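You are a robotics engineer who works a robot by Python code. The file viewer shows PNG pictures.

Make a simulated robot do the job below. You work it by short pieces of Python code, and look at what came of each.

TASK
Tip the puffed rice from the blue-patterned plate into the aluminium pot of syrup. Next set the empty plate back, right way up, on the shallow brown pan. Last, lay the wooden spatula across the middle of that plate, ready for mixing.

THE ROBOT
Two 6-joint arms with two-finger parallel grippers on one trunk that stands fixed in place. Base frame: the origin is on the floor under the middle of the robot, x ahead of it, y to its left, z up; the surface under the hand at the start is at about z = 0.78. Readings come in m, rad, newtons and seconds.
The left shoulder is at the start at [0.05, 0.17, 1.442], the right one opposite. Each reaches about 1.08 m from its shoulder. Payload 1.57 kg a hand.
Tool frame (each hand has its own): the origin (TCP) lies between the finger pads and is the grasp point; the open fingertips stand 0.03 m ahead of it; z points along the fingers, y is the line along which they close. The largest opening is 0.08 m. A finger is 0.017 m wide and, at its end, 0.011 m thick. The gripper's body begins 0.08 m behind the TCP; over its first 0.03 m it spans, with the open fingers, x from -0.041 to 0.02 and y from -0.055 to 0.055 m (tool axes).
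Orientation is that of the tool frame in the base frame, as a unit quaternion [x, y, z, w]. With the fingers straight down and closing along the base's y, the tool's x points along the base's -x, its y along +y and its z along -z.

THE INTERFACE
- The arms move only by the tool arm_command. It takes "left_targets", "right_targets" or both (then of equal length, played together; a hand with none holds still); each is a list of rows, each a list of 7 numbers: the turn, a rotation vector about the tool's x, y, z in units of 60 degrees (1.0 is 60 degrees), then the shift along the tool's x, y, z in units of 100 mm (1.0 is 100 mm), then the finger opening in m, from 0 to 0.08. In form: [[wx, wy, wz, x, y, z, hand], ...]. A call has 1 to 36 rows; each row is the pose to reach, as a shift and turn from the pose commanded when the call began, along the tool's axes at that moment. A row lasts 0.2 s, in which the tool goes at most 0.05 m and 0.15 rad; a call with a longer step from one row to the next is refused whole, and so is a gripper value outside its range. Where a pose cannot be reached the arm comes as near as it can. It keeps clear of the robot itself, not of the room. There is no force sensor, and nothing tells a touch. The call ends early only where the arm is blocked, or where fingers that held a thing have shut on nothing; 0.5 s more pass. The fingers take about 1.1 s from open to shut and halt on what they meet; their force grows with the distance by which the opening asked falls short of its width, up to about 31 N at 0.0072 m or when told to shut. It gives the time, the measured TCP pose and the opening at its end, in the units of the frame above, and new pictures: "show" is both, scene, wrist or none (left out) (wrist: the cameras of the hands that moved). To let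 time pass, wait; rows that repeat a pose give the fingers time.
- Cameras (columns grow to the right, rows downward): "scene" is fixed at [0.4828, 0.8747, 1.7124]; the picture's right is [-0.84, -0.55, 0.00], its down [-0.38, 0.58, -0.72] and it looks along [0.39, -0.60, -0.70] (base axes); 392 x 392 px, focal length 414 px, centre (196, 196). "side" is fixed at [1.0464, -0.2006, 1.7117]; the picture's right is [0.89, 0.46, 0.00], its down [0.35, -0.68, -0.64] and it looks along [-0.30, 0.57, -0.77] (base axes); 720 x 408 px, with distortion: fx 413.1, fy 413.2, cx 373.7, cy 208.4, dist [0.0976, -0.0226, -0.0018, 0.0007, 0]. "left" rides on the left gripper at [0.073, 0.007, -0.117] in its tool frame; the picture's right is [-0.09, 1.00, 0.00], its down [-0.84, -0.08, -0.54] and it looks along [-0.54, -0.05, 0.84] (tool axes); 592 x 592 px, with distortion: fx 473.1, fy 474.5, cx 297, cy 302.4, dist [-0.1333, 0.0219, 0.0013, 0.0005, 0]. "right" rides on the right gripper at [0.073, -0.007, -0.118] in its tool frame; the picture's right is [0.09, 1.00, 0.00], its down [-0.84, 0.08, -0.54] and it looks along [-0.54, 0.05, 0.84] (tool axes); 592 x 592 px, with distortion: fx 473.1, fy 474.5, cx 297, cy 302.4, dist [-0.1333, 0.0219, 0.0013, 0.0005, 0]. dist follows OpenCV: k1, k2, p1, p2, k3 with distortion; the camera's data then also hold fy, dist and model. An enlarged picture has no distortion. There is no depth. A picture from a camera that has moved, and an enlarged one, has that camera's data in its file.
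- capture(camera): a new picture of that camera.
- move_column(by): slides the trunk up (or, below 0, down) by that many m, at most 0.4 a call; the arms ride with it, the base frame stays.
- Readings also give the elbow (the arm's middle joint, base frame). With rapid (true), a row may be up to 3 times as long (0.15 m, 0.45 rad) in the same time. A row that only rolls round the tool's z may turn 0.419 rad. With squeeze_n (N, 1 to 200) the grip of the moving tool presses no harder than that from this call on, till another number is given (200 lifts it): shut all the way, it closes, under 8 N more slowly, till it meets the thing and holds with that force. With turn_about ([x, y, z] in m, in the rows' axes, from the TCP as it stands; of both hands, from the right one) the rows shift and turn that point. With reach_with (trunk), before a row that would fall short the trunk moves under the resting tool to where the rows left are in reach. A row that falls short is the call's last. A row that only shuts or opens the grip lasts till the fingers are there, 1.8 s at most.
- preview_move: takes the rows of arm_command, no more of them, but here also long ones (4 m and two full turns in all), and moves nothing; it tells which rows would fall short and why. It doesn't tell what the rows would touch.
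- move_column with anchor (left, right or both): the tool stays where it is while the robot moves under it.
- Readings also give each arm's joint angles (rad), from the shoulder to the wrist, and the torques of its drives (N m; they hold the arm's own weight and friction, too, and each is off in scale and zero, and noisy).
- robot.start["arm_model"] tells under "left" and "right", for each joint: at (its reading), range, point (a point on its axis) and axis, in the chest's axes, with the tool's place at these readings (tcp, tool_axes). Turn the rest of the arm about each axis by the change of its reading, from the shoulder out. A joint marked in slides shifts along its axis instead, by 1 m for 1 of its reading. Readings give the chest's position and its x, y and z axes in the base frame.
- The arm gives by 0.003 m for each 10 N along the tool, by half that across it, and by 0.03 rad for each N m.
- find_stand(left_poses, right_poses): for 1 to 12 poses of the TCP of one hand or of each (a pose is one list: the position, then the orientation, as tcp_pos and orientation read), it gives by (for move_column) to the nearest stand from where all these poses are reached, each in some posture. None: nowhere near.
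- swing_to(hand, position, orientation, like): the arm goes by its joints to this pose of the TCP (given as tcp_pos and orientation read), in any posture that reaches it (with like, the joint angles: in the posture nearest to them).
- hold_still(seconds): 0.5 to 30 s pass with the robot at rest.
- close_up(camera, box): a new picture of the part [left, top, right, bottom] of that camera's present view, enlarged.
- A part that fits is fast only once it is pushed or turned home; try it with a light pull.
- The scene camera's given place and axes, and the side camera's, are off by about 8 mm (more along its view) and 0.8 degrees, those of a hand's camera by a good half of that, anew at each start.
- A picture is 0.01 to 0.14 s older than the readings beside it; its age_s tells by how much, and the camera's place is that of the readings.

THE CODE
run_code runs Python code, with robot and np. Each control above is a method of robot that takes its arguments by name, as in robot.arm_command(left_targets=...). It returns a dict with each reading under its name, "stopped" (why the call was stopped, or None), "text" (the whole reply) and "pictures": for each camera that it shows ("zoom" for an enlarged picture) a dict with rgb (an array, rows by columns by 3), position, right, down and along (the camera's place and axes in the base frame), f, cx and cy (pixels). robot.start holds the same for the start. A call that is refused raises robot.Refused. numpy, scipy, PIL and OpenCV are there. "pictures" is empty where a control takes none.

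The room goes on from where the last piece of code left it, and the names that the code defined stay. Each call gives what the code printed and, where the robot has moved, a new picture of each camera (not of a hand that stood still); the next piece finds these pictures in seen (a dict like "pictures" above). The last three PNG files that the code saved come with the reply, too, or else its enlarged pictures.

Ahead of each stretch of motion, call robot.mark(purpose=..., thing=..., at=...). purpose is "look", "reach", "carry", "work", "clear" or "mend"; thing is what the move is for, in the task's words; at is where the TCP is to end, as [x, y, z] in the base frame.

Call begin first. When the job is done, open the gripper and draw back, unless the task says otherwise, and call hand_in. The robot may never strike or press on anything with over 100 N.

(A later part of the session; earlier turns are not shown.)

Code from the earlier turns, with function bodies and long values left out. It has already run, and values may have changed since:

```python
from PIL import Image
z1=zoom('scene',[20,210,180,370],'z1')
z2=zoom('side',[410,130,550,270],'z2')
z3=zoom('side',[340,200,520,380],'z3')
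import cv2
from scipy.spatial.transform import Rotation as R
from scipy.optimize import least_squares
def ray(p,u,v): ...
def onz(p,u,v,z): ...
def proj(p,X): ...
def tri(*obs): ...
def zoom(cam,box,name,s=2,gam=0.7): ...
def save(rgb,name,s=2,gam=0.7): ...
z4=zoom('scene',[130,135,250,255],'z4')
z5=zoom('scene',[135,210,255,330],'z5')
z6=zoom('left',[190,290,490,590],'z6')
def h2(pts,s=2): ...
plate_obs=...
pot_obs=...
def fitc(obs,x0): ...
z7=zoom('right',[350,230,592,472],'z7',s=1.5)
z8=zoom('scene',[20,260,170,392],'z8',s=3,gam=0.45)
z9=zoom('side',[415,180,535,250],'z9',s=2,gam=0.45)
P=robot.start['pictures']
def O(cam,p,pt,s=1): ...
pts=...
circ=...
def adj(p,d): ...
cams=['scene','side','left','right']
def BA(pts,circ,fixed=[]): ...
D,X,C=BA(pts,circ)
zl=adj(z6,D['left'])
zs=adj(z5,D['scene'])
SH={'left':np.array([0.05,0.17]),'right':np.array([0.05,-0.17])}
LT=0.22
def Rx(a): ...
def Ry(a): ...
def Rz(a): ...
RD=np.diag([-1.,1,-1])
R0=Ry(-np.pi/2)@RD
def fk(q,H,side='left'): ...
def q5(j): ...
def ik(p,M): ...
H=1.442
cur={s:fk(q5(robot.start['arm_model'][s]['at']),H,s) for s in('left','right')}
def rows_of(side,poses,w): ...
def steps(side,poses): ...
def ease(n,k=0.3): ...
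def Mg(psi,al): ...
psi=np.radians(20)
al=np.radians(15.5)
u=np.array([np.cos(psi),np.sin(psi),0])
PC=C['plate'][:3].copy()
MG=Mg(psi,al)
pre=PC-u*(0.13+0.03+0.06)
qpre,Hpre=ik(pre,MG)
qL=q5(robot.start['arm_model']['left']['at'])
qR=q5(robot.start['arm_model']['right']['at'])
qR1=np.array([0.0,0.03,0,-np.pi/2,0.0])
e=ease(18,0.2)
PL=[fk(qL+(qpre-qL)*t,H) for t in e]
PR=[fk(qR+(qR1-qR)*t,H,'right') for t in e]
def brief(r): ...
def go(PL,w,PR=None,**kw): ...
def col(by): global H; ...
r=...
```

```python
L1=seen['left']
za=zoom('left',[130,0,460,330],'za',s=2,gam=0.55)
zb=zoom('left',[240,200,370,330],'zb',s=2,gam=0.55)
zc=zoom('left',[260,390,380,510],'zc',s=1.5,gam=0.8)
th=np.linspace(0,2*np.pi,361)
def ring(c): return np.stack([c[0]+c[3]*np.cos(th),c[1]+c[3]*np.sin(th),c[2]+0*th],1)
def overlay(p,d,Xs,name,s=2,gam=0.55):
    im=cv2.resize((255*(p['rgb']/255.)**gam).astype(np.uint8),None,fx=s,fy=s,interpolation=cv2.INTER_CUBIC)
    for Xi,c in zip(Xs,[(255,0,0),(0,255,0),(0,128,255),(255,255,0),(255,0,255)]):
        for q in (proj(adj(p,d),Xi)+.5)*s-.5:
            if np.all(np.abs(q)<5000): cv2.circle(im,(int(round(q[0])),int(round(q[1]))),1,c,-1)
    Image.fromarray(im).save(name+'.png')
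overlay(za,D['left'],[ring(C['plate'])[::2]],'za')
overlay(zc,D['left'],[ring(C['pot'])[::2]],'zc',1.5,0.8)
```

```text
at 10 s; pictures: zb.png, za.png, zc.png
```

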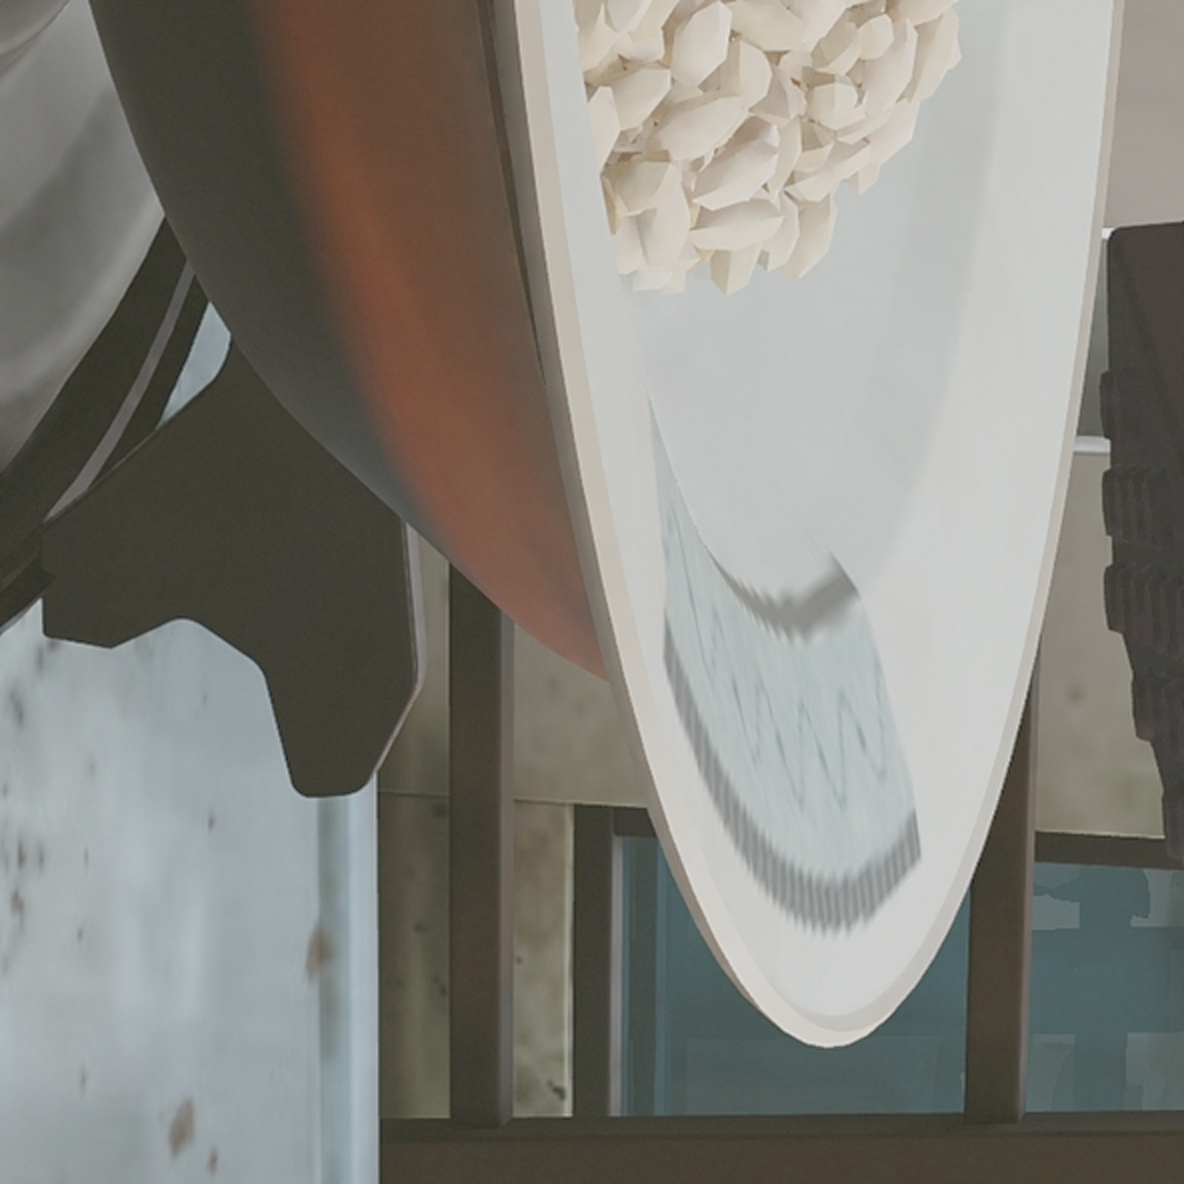

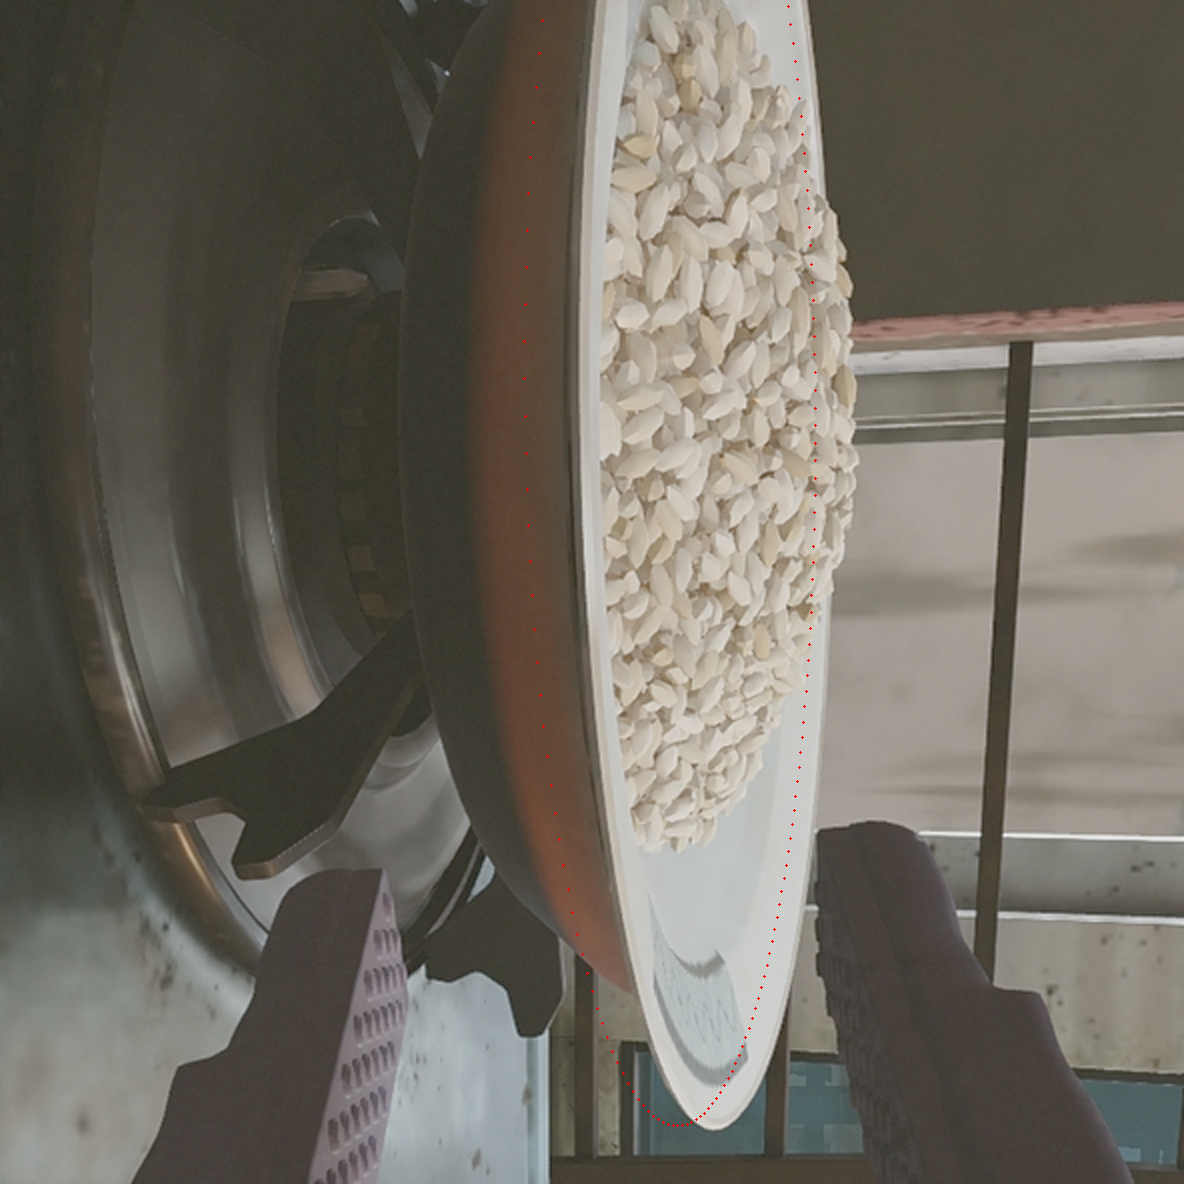

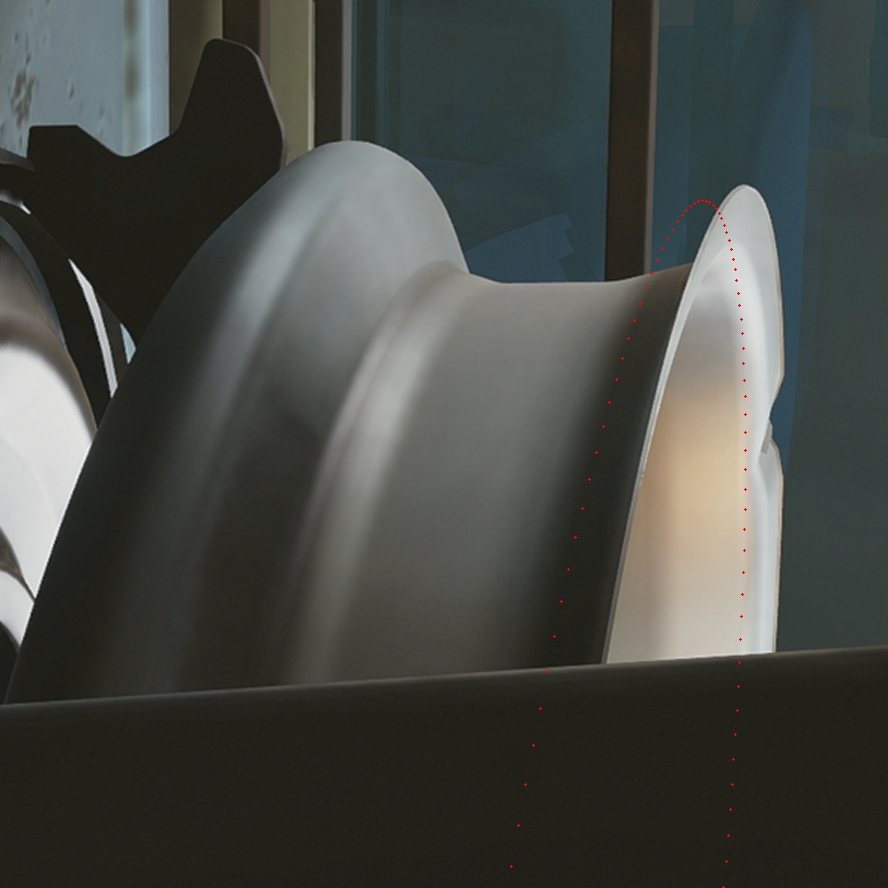

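```python
circ['plate'].append(('left',za,h2([(603,20),(590,200),(585,400),(590,600),(607,800),(817,10),(826,170),(828,650),(811,880)],2)))
circ['plate'].append(('left',zb,h2([(520,20),(550,350),(610,650),(720,960),(790,1035),(830,1047),(875,1030),(950,920),(1030,690),(1090,350)],2)))
circ['pot'].append(('left',zc,h2([(606,655),(640,470),(690,275),(720,205),(745,184),(770,215),(783,330),(781,560)],1.5)))
pts['dent'].append(O('left',zc,(768,432),1.5))
pts['offL'].append(O('left',L1,(25,80)))
pts['A2o'].append(O('left',zb,(921,856),2))
pts['A1o'].append(O('left',zb,(664,655),2))
D,X,C=BA(pts,circ)
print(D);print(C)
for n in X: print(n,X[n],np.hypot(*(X[n][:2]-C['plate'][:2])).round(4))
PC=C['plate'][:3].copy()
# pan silhouette: closest approach of rays to the axis
for q in [(608,680),(510,615),(410,525),(290,415)]:
    o,d=ray(adj(zb,D['left']),*h2(q));t=((PC-o)[:2]@d[:2])/(d[:2]@d[:2]);Y=o+t*d
    print(q,np.linalg.norm((Y-PC)[:2]),Y[2])
for q in [(567,420),(578,420),(583,420),(590,420),(400,420)]:
    print(q,[(z,round(float(np.linalg.norm((onz(adj(za,D['left']),*h2(q),z)-PC)[:2])),4)) for z in (0.96,0.957,0.955,0.953,0.95,0.947,0.92,0.91)])
overlay(za,D['left'],[ring(C['plate'])[::2],ring([*PC[:2],0.953,0.105])[::2],ring([*PC[:2],0.955,0.115])[::2]],'za')
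overlay(zb,D['left'],[ring(C['plate']),ring([*PC[:2],0.953,0.105]),ring([*PC[:2],0.955,0.115])],'zb')
pm=np.array(r['left_tcp_pos']);Mm=R.from_quat(r['left_orientation']).as_matrix()
print((proj(adj(za,D['left']),[pm+Mm@[sx*0.0085,sy*0.022,0.03] for sx in(1,-1) for sy in (1,-1)])+.5)*2)
print((proj(za,[pm+Mm@[sx*0.0085,sy*0.022,0.03] for sx in(1,-1) for sy in (1,-1)])+.5)*2)
```

```text
rms 0.9104366668943442
{'scene': array([-0.0159, -0.0056,  0.0008,  0.0042, -0.0097,  0.0176]), 'side': array([-0.0001, -0.0015,  0.0026,  0.0009,  0.0006,  0.0016]), 'left': array([-0.0016,  0.0079,  0.0067, -0.0005, -0.0007, -0.0104]), 'right': array([-0.0088,  0.0052,  0.0027, -0.0008,  0.0012, -0.0011])}
{'plate': array([0.9489, 0.5504, 0.9609, 0.1301]), 'pot': array([0.9528, 0.2088, 0.9757, 0.1105])}
A1o [0.8655 0.4635 0.9602] 0.1204
A1i [0.8825 0.4811 0.9541] 0.096
A2i [0.9594 0.4548 0.9542] 0.0961
A2o [0.9618 0.4298 0.9599] 0.1212
B1o [1.0695 0.5344 0.9596] 0.1217
B1i [1.0442 0.538  0.9522] 0.0961
C1o [0.8482 0.6168 0.9591] 0.1207
C1i [0.8687 0.6033 0.9534] 0.0961
C2o [0.9343 0.6707 0.959 ] 0.1212
C2i [0.9376 0.6458 0.9518] 0.0961
dent [1.0548 0.2409 0.9738] 0.3271
offL [0.7667 0.5581 0.8584] 0.1824
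offR [0.7654 0.1959 0.8588] 0.3991
hend [0.6976 0.3742 0.8749] 0.3069
(608, 680) 0.1023746226862549 0.9397933363088964
(510, 615) 0.09755996474806555 0.9309803651288233
(410, 525) 0.09064734453273848 0.9216107006663812
(290, 415) 0.0820490862033376 0.9102171914257392
(567, 420) [(0.96, 0.1342), (0.957, 0.1242), (0.955, 0.1177), (0.953, 0.1111), (0.95, 0.1012), (0.947, 0.0914), (0.92, 0.0198), (0.91, 0.0397)]
(578, 420) [(0.96, 0.1291), (0.957, 0.1189), (0.955, 0.1122), (0.953, 0.1055), (0.95, 0.0954), (0.947, 0.0854), (0.92, 0.0218), (0.91, 0.0478)]
(583, 420) [(0.96, 0.1267), (0.957, 0.1164), (0.955, 0.1096), (0.953, 0.1028), (0.95, 0.0926), (0.947, 0.0825), (0.92, 0.0237), (0.91, 0.0518)]
(590, 420) [(0.96, 0.1233), (0.957, 0.1129), (0.955, 0.1059), (0.953, 0.099), (0.95, 0.0887), (0.947, 0.0785), (0.92, 0.0272), (0.91, 0.0575)]
(400, 420) [(0.96, 0.1912), (0.957, 0.1839), (0.955, 0.1791), (0.953, 0.1742), (0.95, 0.1669), (0.947, 0.1596), (0.92, 0.0946), (0.91, 0.071)]
[[ 783.0112  855.5959]
 [ 375.0515  891.855 ]
 [ 787.5198  993.8909]
 [ 400.5566 1026.821 ]]
[[ 805.0315  836.9814]
 [ 370.2873  873.4701]
 [ 808.4398  985.2574]
 [ 397.342  1017.7996]]
at 10 s; pictures: za.png, zb.png
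```

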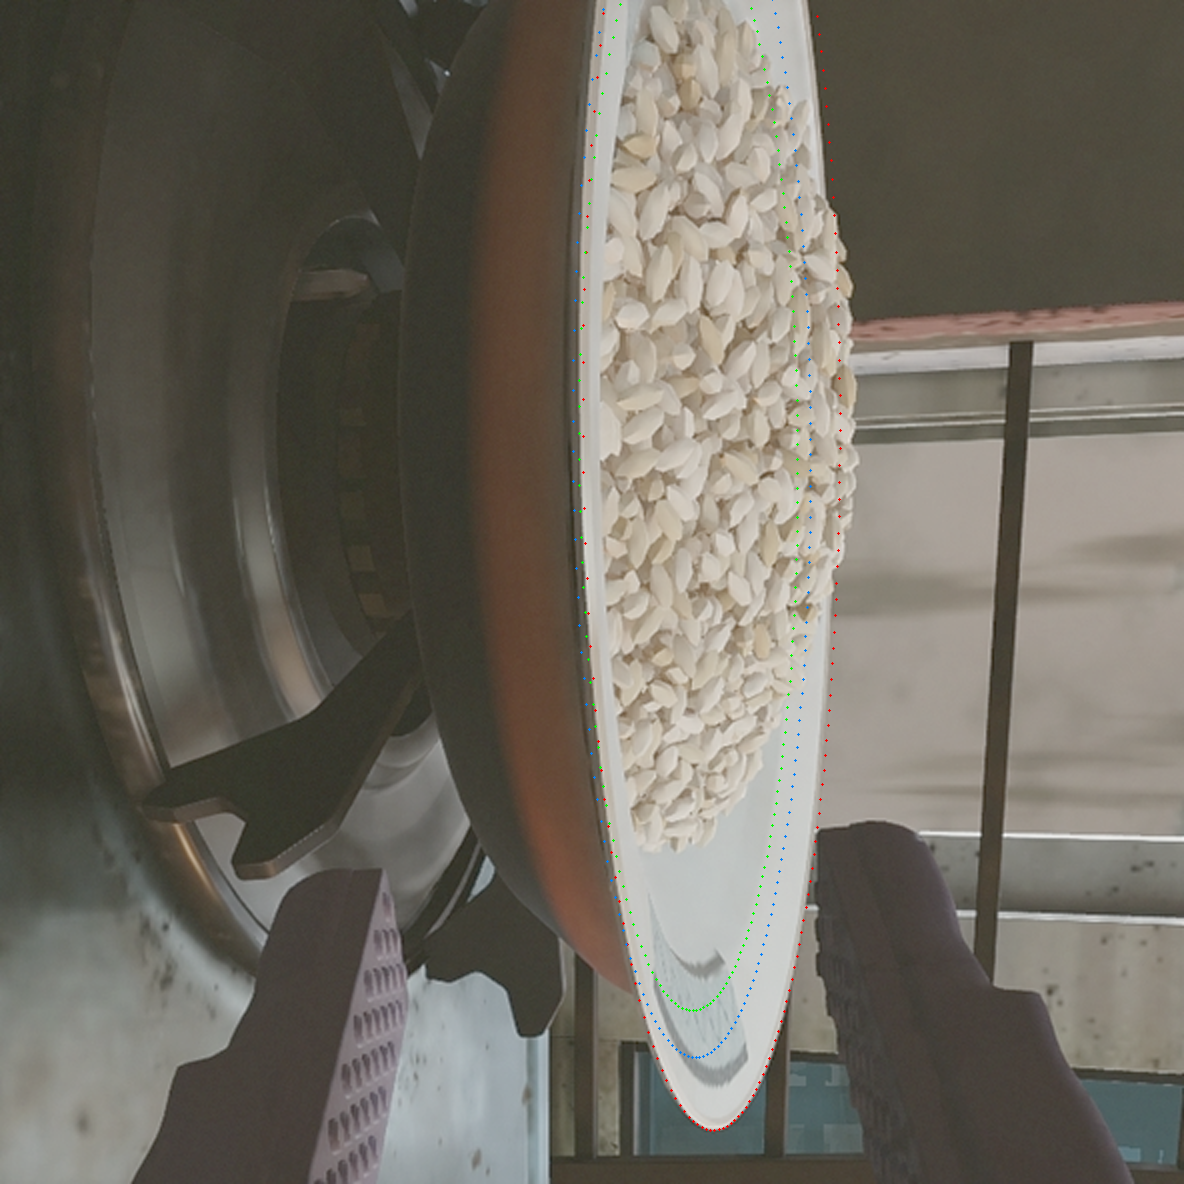

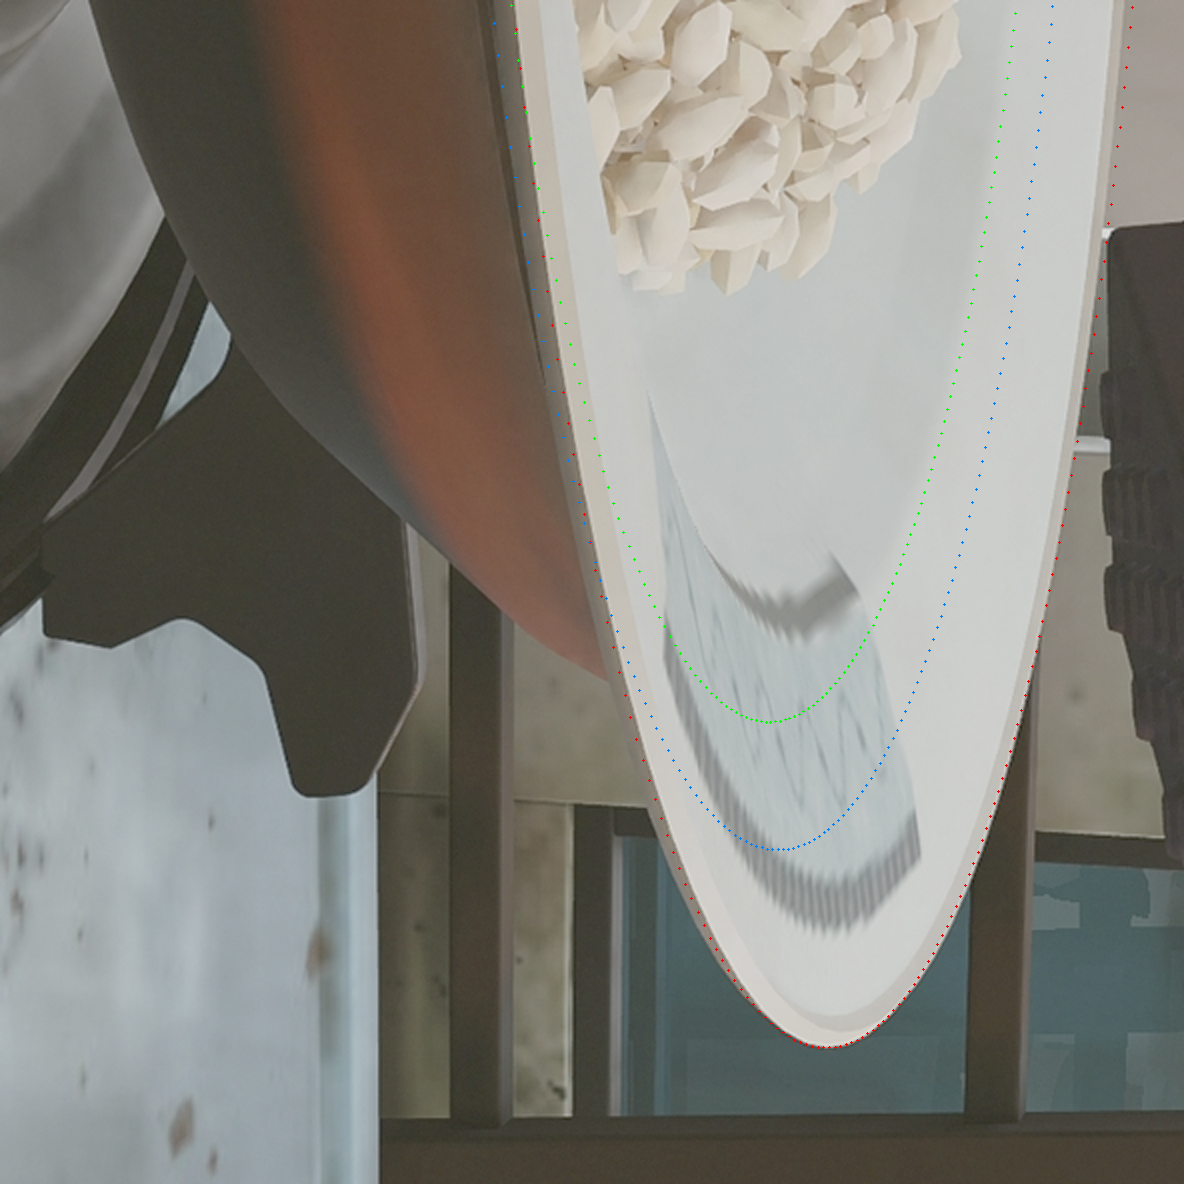

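```python
tips=[pm+Mm@[sx*0.0085,sy*0.022,0.03] for sx in(1,-1) for sy in (1,-1)]
zd=zoom('scene',[135,255,205,325],'zd',s=2,gam=0.55)
ze=zoom('side',[375,145,455,195],'ze',s=2,gam=0.55)
overlay(zd,D['scene'],[tips,ring(C['plate'])],'zd');overlay(ze,D['side'],[tips,ring(C['plate'])],'ze')
print((proj(adj(zd,D['scene']),tips)+.5)*2,(proj(adj(ze,D['side']),tips)+.5)*2)
print(Mm.T@(za['position']-pm))
```

```text
[[496.1729 339.6385]
 [565.199  478.849 ]
 [520.3725 260.6271]
 [587.6807 400.5404]] [[559.936  298.8807]
 [469.7122 491.3196]
 [550.8008 377.6228]
 [459.9325 569.5438]]
[ 0.0739  0.0077 -0.1155]
at 10 s; pictures: zd.png, ze.png
```

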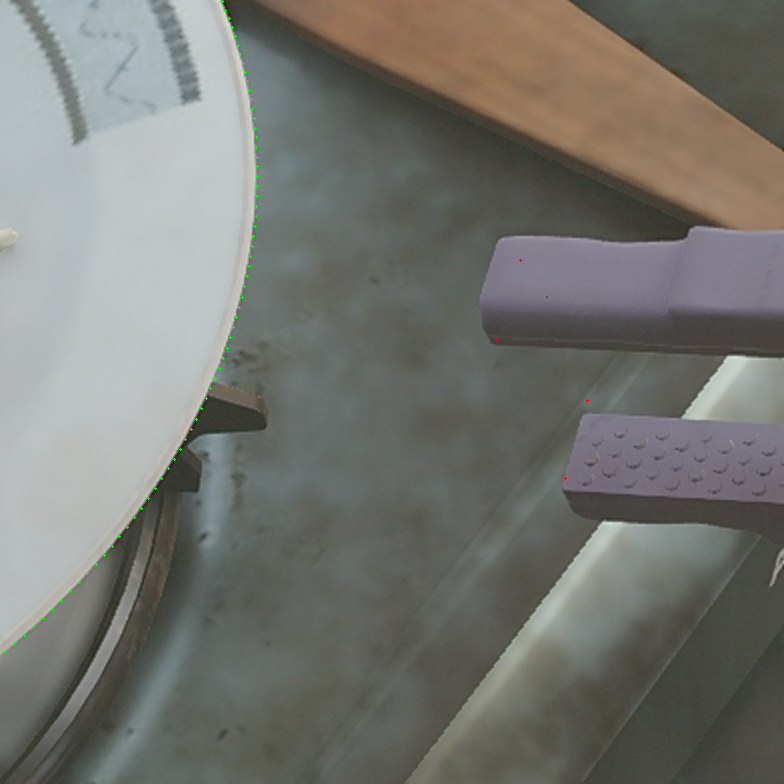

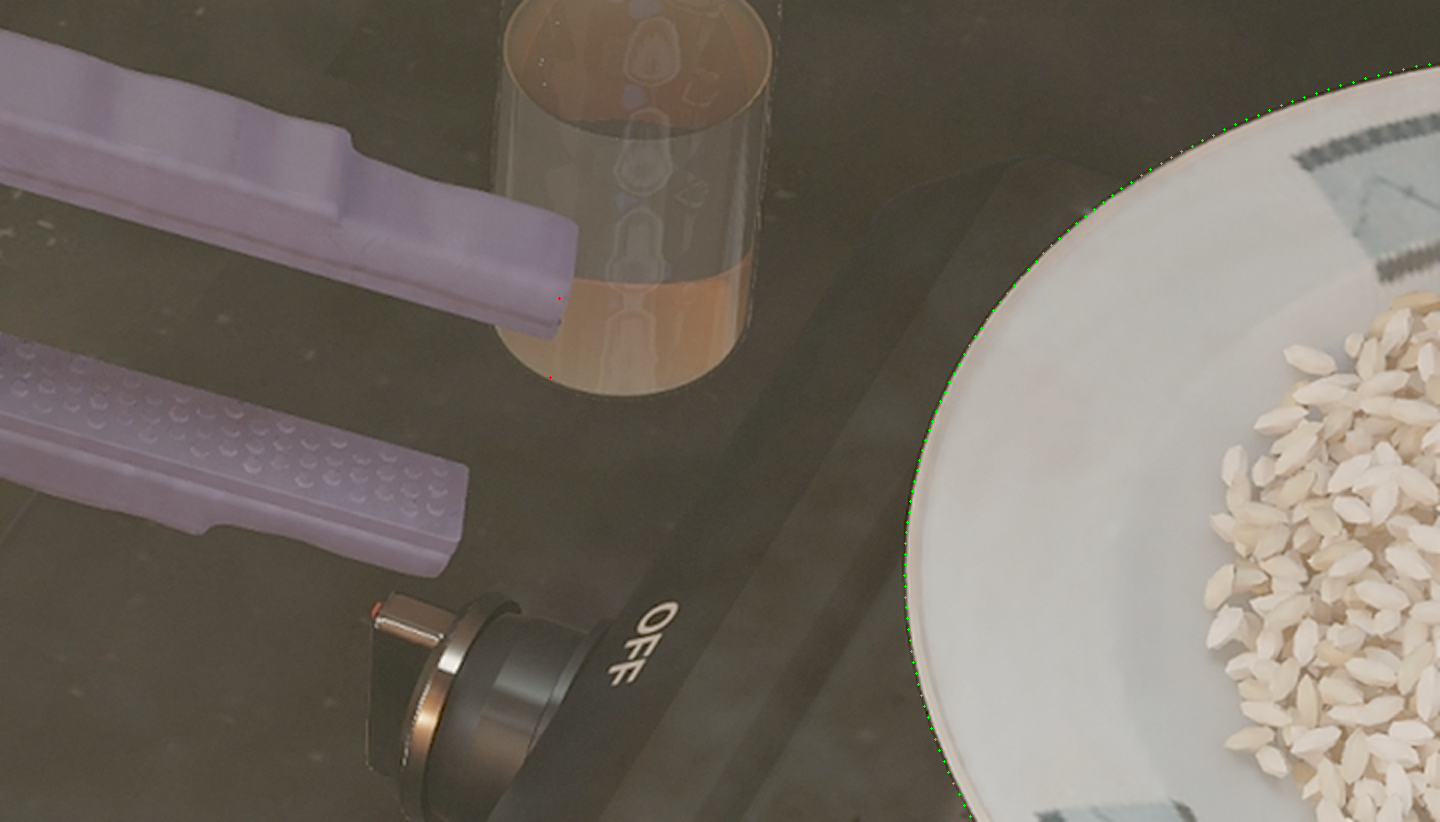

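```python
CT=np.array([0.0735,0.007,-0.1175])
pt=za['position']-Mm@CT;print(pt,cur['left'][0])
tips=[pt+Mm@[sx*0.0083,sy*0.022,0.03] for sx in(1,-1) for sy in (1,-1)]
fixed=[(O('scene',zd,(492,345),2),tips[0],1.5),(O('scene',zd,(564,491),2),tips[1],1),(O('scene',zd,(584,415),2),tips[3],1),
(O('side',ze,(468,466),2),tips[1],1),(O('side',ze,(461,541),2),tips[3],1),(O('side',ze,(552,340),2),tips[2],1.5)]+[(O('left',za,q,2),t,2) for q,t in zip([(818,829),(384,870),(817,975),(406,1003)],tips)]
Ms=R.from_quat(robot.start['left_orientation']).as_matrix();ps=P['left']['position']-Ms@CT
fixed+=[(O('left',P['left'],q),ps+Ms@t,1.5) for q,t in [((184,242),(.0083,-.04,.03)),((413,221),(.0083,.04,.03))]]
pts['offL'][1]=O('side',ze,(644,643),2)
pts['C1o'][1]=O('side',ze,(1291,157),2)
D,X,C=BA(pts,circ,fixed)
print(D);print(C)
for n in X: print(n,X[n],np.hypot(*(X[n][:2]-C['plate'][:2])).round(4))
PC=C['plate'][:3].copy()
for (c,p,uv),Xi,sg in fixed: print(c,proj(adj(p,D[c]),Xi)[0]-uv)
for q in [(608,680),(510,615),(410,525),(290,415)]:
    o,d=ray(adj(zb,D['left']),*h2(q));t=((PC-o)[:2]@d[:2])/(d[:2]@d[:2]);Y=o+t*d
    print(q,np.linalg.norm((Y-PC)[:2]),Y[2])
def oncyl(p,uv,c,rad):
    o,d=ray(p,*uv);a=d[:2]@d[:2];b=2*d[:2]@(o-c)[:2];cc=(o-c)[:2]@(o-c)[:2]-rad**2
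    return o+d*(-b-np.sqrt(b*b-4*a*cc))/(2*a)
for q in [(567,420),(578,420),(583,420),(590,420),(600,420)]:
    print(q,[oncyl(adj(za,D['left']),h2(q),PC,rad) for rad in (.13,.107)])
```

```text
[0.7433 0.4764 0.9841] [0.7436 0.4773 0.9832]
rms 0.9797219858728005
{'scene': array([-0.0177, -0.0046,  0.001 ,  0.0015, -0.0117,  0.0253]), 'side': array([-0.0005, -0.0014,  0.0045,  0.0028,  0.0039,  0.0034]), 'left': array([-0.0065,  0.0081,  0.0081, -0.0021, -0.0013, -0.0036]), 'right': array([-0.0083,  0.0029,  0.0043, -0.001 ,  0.0019,  0.0033])}
{'plate': array([0.9521, 0.5478, 0.9583, 0.1295]), 'pot': array([0.9556, 0.2073, 0.9727, 0.1102])}
A1o [0.8686 0.4616 0.9575] 0.12
A1i [0.8857 0.4787 0.9519] 0.0958
A2i [0.9624 0.4525 0.9519] 0.0959
A2o [0.9648 0.4276 0.9571] 0.1209
B1o [1.0723 0.5317 0.9571] 0.1214
B1i [1.0471 0.5353 0.9497] 0.0958
C1o [0.8513 0.6138 0.9568] 0.1204
C1i [0.872  0.6006 0.9513] 0.0958
C2o [0.9376 0.6675 0.9567] 0.1205
C2i [0.9409 0.6427 0.9495] 0.0955
dent [1.0573 0.2389 0.9709] 0.3264
offL [0.77   0.5556 0.858 ] 0.1823
offR [0.7685 0.1946 0.8567] 0.3981
hend [0.7011 0.3726 0.8729] 0.3061
scene [0.3969 2.5611]
scene [-0.7955 -0.6017]
scene [ 0.2567 -1.2947]
side [ 0.5746 -0.941 ]
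side [-0.627  -0.2936]
side [-0.7663  3.5814]
left [-3.7155  1.5408]
left [2.5339 0.152 ]
left [-1.6425 -1.3308]
left [4.1235 2.0142]
left [-0.469  -1.1725]
left [-0.8534 -1.6659]
(608, 680) 0.10206621849787705 0.9373325527168874
(510, 615) 0.0972945245535114 0.9285996053709109
(410, 525) 0.09044381113490926 0.9193141928248466
(290, 415) 0.08192252630776348 0.908022395768272
(567, 420) [array([0.8221, 0.5452, 0.9564]), array([0.8451, 0.5491, 0.9494])]
(578, 420) [array([0.8221, 0.5452, 0.9579]), array([0.8451, 0.549 , 0.9511])]
(583, 420) [array([0.8221, 0.5451, 0.9586]), array([0.8451, 0.549 , 0.9518])]
(590, 420) [array([0.8221, 0.5451, 0.9595]), array([0.8451, 0.549 , 0.9529])]
(600, 420) [array([0.8221, 0.545 , 0.9609]), array([0.8451, 0.5489, 0.9544])]
at 10 s; pictures: none, as the robot has not moved
```

```python
pr=tri((adj(z8,D['scene']),*h2((1084,376),3)),(adj(z9,D['side']),*h2((152,243),2)));print('prong',pr)
assert pr[0][2]<0.917
PC=np.array([0.9515,0.5485,0.959])
tip=PC-u*0.1115;tip[2]=0.9535
G=tip-0.03*MG[:,2]
robot.mark(purpose='reach',thing='blue-patterned plate',at=G.tolist())
r=col(G[2]-cur['left'][0][2])
p0=cur['left'][0]
PL=[(p0+(G-p0)*t,MG) for t in ease(8,0.5)]
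r=go(PL,0.045-0.015*ease(8,0.5))
zf=zoom('left',[170,110,430,370],'zf',s=2,gam=0.55)
zg=zoom('scene',[115,255,185,325],'zg',s=2,gam=0.55)
zh=zoom('side',[400,150,480,200],'zh',s=2,gam=0.55)
```

```text
prong (array([0.8438, 0.4813, 0.9024]), [np.float64(0.00010237935546488325), np.float64(0.00010237935546509763)])
{'stopped': None, 't': 11.3, 'left_tcp_pos': [0.7426, 0.4769, 0.9606], 'left_orientation': [0.455, 0.652, 0.496, 0.348], 'left_width': 0.0439, 'left_joint angles': [0.443, 0.0, 0.065, 0.082, 0.325, -0.283, -1.906], 'left_joint torques': [0.07, 0.0, 0.04, 0.11, 0.11, 0.67, -0.08], 'right_tcp_pos': [0.4803, -0.1688, 0.7998], 'trunk travel left (down, up)': [-0.525, 0.445], 'chest position': [-0.0004, 0.001, 1.0199]}
err [-0.001  -0.0004 -0.0009] H 1.0203095940195643
{'stopped': None, 't': 13.4, 'left_tcp_pos': [0.8183, 0.5001, 0.9603], 'left_orientation': [0.455, 0.652, 0.496, 0.348], 'left_width': 0.0291, 'left_joint angles': [0.424, 0.0, 0.103, 0.12, 0.265, -0.279, -1.841], 'left_joint torques': [-0.21, 0.0, -0.62, -0.07, 0.04, 0.64, -0.04], 'right_tcp_pos': [0.4804, -0.1688, 0.7997], 'trunk travel left (down, up)': [-0.525, 0.445], 'chest position': [-0.0003, 0.0011, 1.0199]}
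err [-0.0013 -0.0004 -0.0012] [-0.0016 -0.0028  0.0013]
at 13 s; pictures: scene, right, left, side, zf.png, zg.png, zh.png
```

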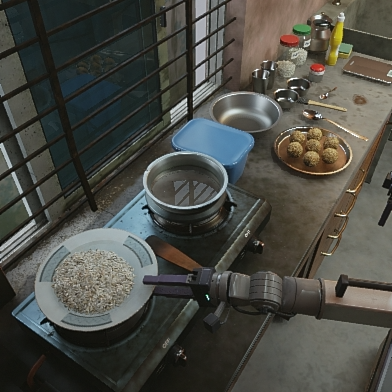

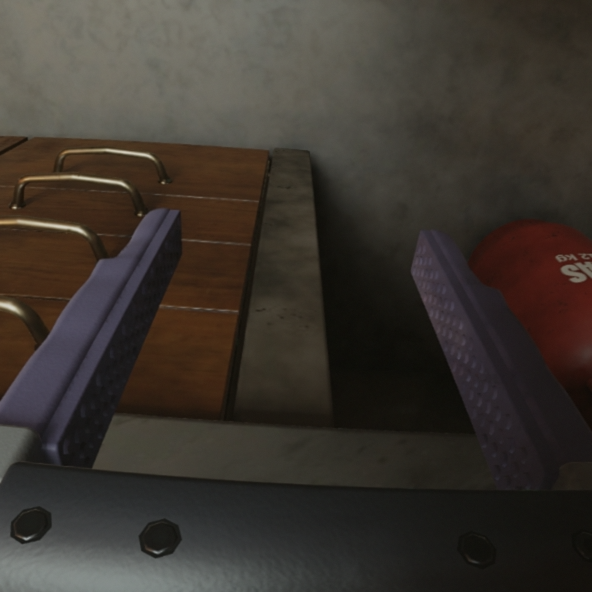

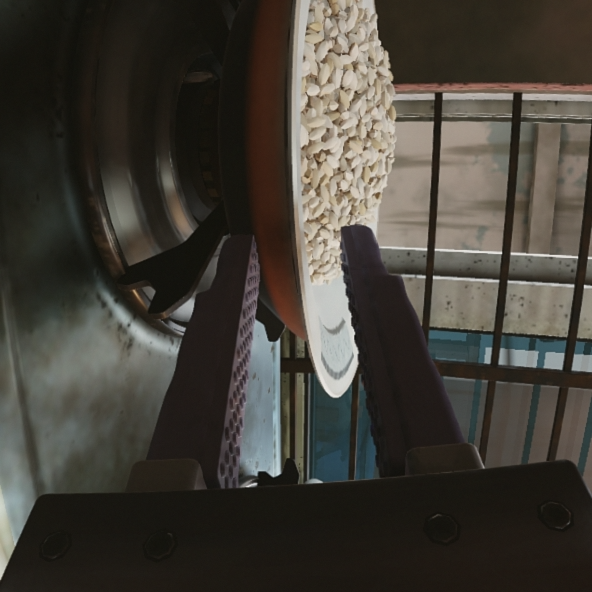

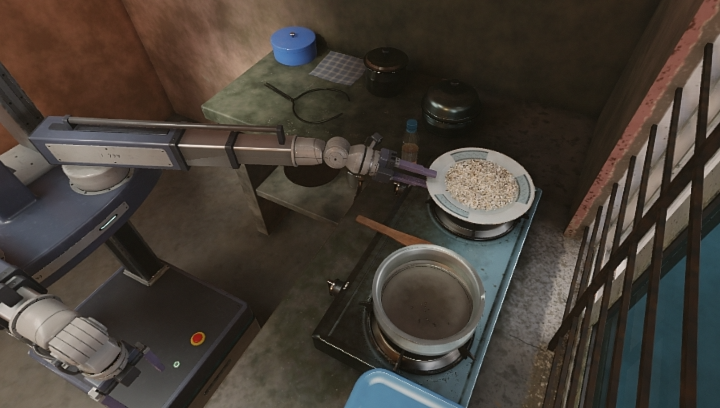

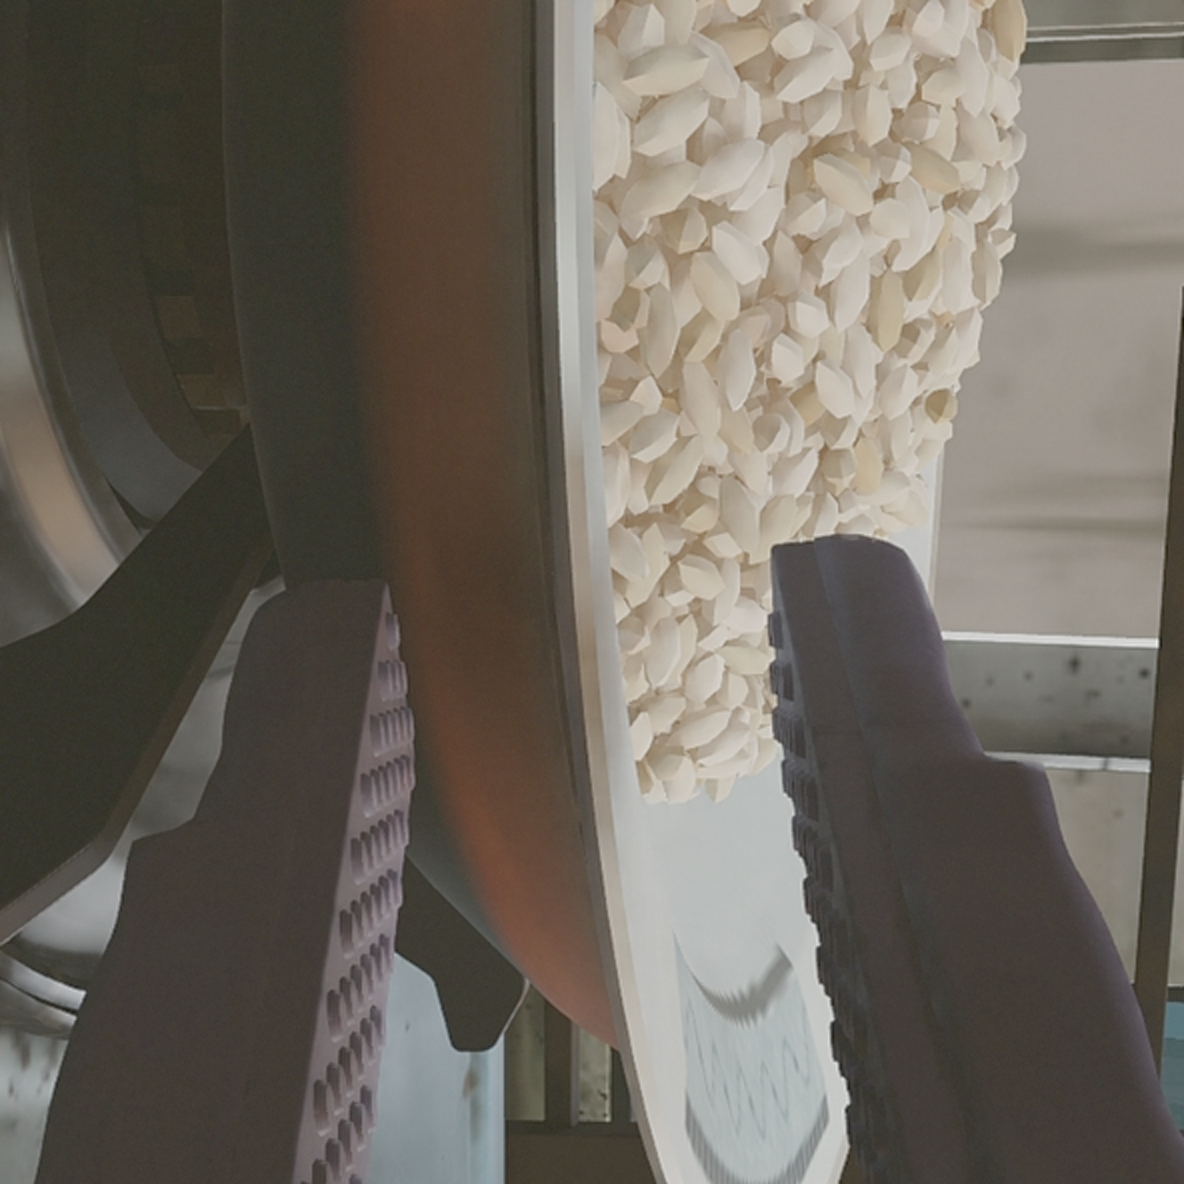

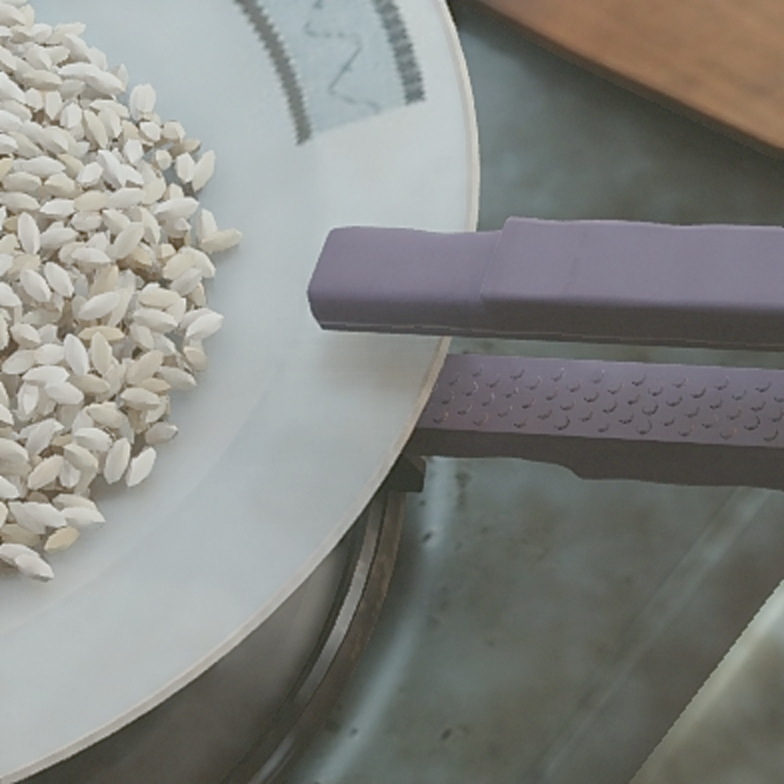

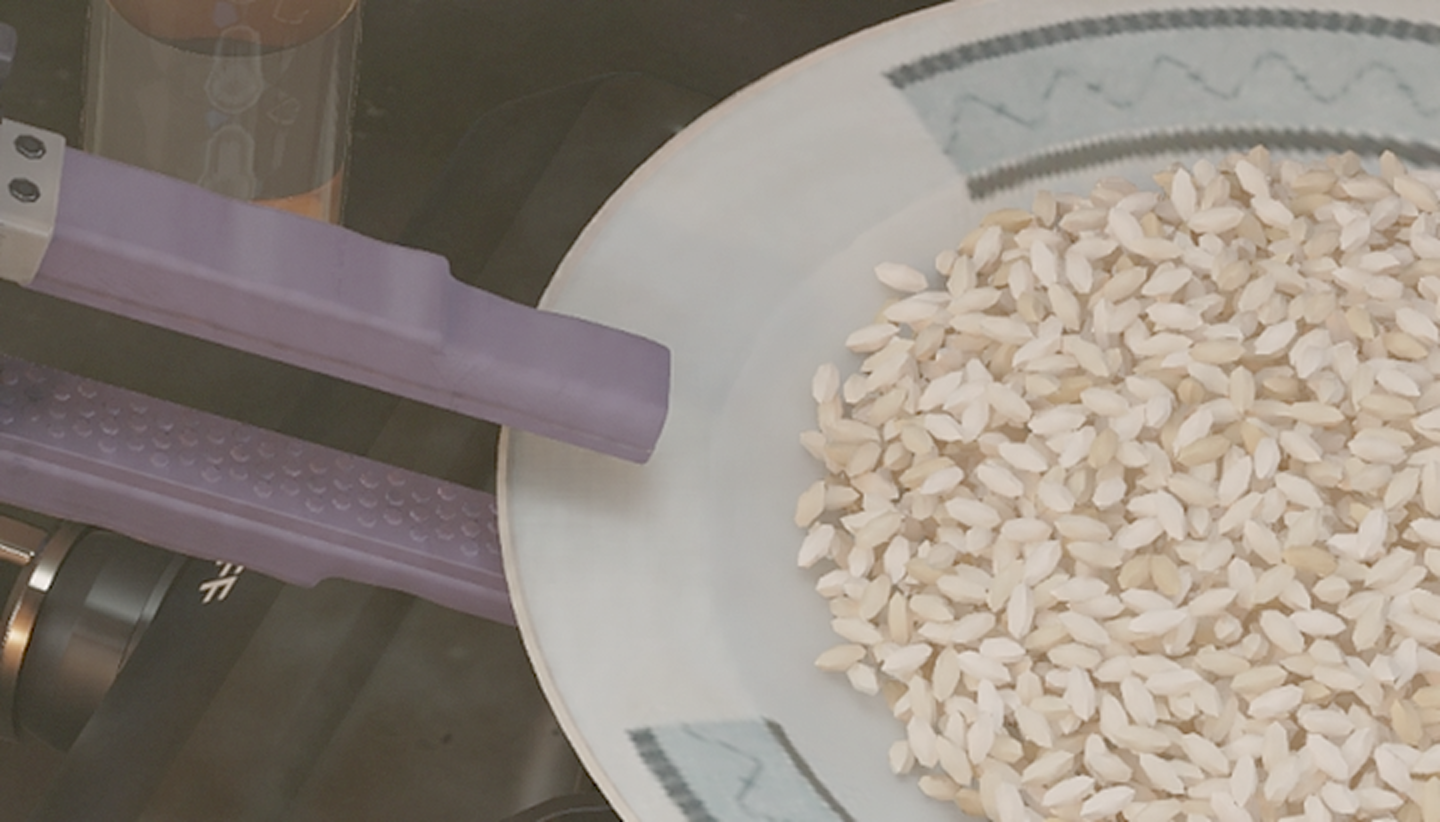

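```python
for rad in (.104,.107,.11,.113,.13):
    print(rad,[round(oncyl(adj(za,D['left']),h2(q),PC,rad)[2],4) for q in [(567,420),(578,420),(583,420)]],[round(oncyl(adj(zf,D['left']),h2(q),PC,rad)[2],4) for q in [(527,100),(540,100),(553,100)]])
for q in [(618,1046),(528,982),(410,860)]:
    o,d=ray(adj(zf,D['left']),*h2(q));t=((PC-o)[:2]@d[:2])/(d[:2]@d[:2]);Y=o+t*d
    print(q,np.linalg.norm((Y-PC)[:2]),Y[2])
o,d=ray(adj(seen['left'],D['left']),336,398);t=((PC-o)[:2]@d[:2])/(d[:2]@d[:2]);Y=o+t*d;print(np.linalg.norm((Y-PC)[:2]),Y[2])
pt=zf['position']-Mm@CT;print(pt,np.linalg.norm((pt+0.03*Mm[:,2]-PC)[:2]))
tips=[pt+Mm@[sx*0.0083,0.0146,0.03] for sx in(1,-1)]
print((proj(adj(zg,D['scene']),tips)+.5)*2,(proj(adj(zh,D['side']),tips)+.5)*2)
L2=seen['left']
```

```text
0.104 [np.float64(0.9487), np.float64(0.9504), np.float64(0.9511)] [np.float64(0.9463), np.float64(0.9473), np.float64(0.9484)]
0.107 [np.float64(0.9496), np.float64(0.9512), np.float64(0.952)] [np.float64(0.9472), np.float64(0.9482), np.float64(0.9493)]
0.11 [np.float64(0.9505), np.float64(0.9521), np.float64(0.9529)] [np.float64(0.9481), np.float64(0.9491), np.float64(0.9501)]
0.113 [np.float64(0.9514), np.float64(0.953), np.float64(0.9538)] [np.float64(0.9491), np.float64(0.95), np.float64(0.951)]
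0.13 [np.float64(0.9565), np.float64(0.958), np.float64(0.9587)] [np.float64(0.9543), np.float64(0.9552), np.float64(0.9561)]
(618, 1046) 0.10241725454778382 0.935756390811149
(528, 982) 0.09554080498460728 0.9228461506967275
(410, 860) 0.08120385377996081 0.904183869621263
0.130110693750136 0.9572445781630438
[0.8182 0.4994 0.9599] 0.11309508343778761
[[329.3116 344.445 ]
 [357.171  269.7985]] [[638.015  399.5315]
 [634.4027 477.3837]]
at 13 s; pictures: none, as the robot has not moved
```

```python
G=G+0.0015*u
r=go([(G,MG),(G,MG)],[0.02,0.0])
zf2=zoom('left',[170,110,430,370],'zf2',s=1.5,gam=0.55)
zi=zoom('side',[410,130,550,270],'zi',s=1,gam=1)
print(np.abs(zi['rgb'].astype(float)-z2['rgb'])[50:280,300:520].mean())
```

```text
{'stopped': None, 't': 14.3, 'left_tcp_pos': [0.8205, 0.5001, 0.9604], 'left_orientation': [0.455, 0.653, 0.496, 0.349], 'left_width': 0.0023, 'left_joint angles': [0.424, 0.0, 0.105, 0.122, 0.267, -0.279, -1.843], 'left_joint torques': [-0.12, 0.04, -0.47, -0.22, -0.02, 0.21, -0.04], 'right_tcp_pos': [0.4802, -0.1689, 0.7999], 'trunk travel left (down, up)': [-0.525, 0.445], 'chest position': [-0.0005, 0.001, 1.02]}
err [-0.0005 -0.0009 -0.0011] [-0.0035 -0.0034  0.0012]
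16.498524374176547
at 14 s; pictures: scene, left, side, zf2.png, zi.png
```

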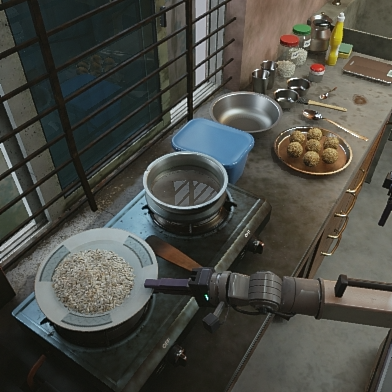

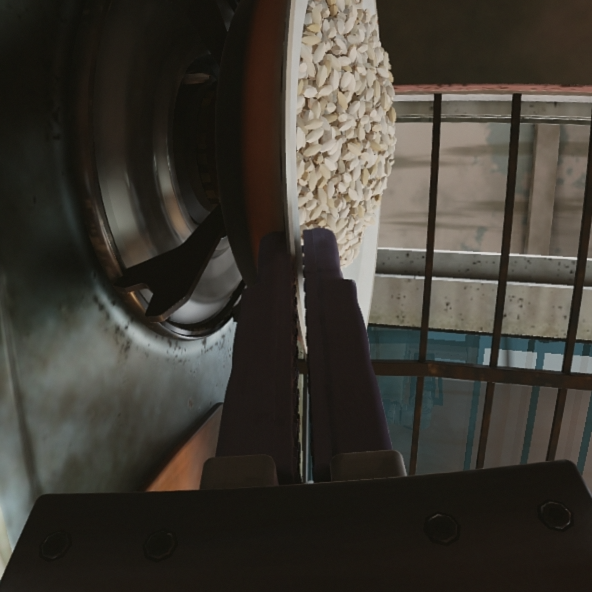

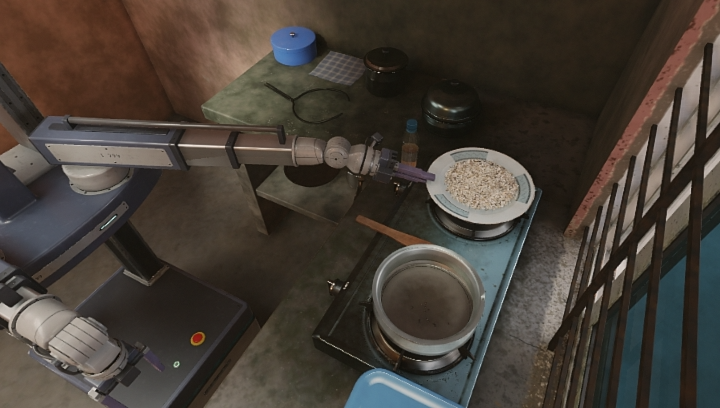

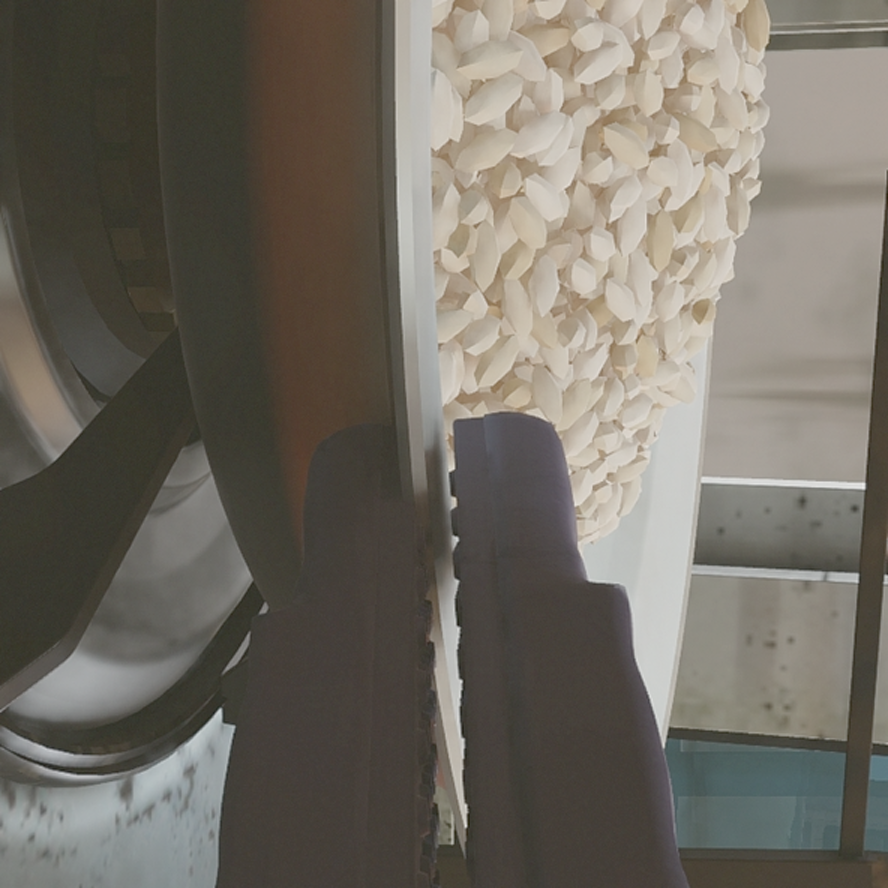

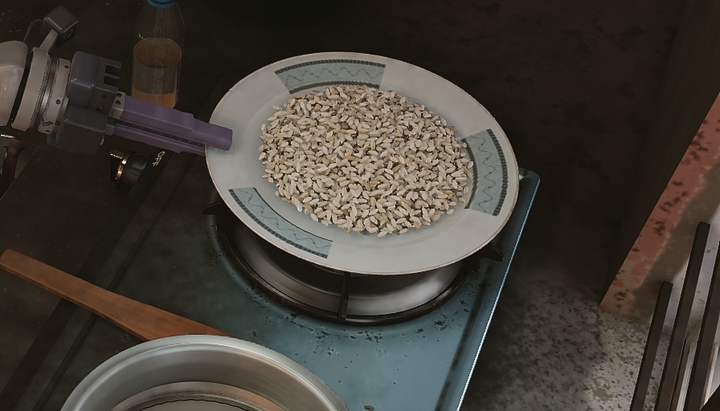

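```python
HG=H
robot.mark(purpose='carry',thing='blue-patterned plate of puffed rice',at=[float(G[0]),float(G[1]),1.06])
r=col(0.03)
zf3=zoom('left',[170,110,430,370],'zf3',s=1.5,gam=0.55)
zi=zoom('side',[410,130,550,270],'zi',s=2,gam=0.7)
zj=zoom('scene',[10,195,170,355],'zj',s=3,gam=0.7)
```

```text
{'stopped': None, 't': 15.4, 'left_tcp_pos': [0.8202, 0.5013, 0.9889], 'left_orientation': [0.457, 0.653, 0.494, 0.347], 'left_width': 0.0024, 'left_joint angles': [0.426, 0.0, 0.105, 0.122, 0.264, -0.283, -1.845], 'left_joint torques': [-0.04, 0.01, -0.44, -0.08, 0.08, 1.15, -0.03], 'right_tcp_pos': [0.4808, -0.1706, 0.8277], 'trunk travel left (down, up)': [-0.555, 0.415], 'chest position': [0.001, 0.0008, 1.0476]}
err [-0.0008  0.0003 -0.0026] H 1.0503095940195644
at 15 s; pictures: scene, right, left, side, zf3.png, zi.png, zj.png
```

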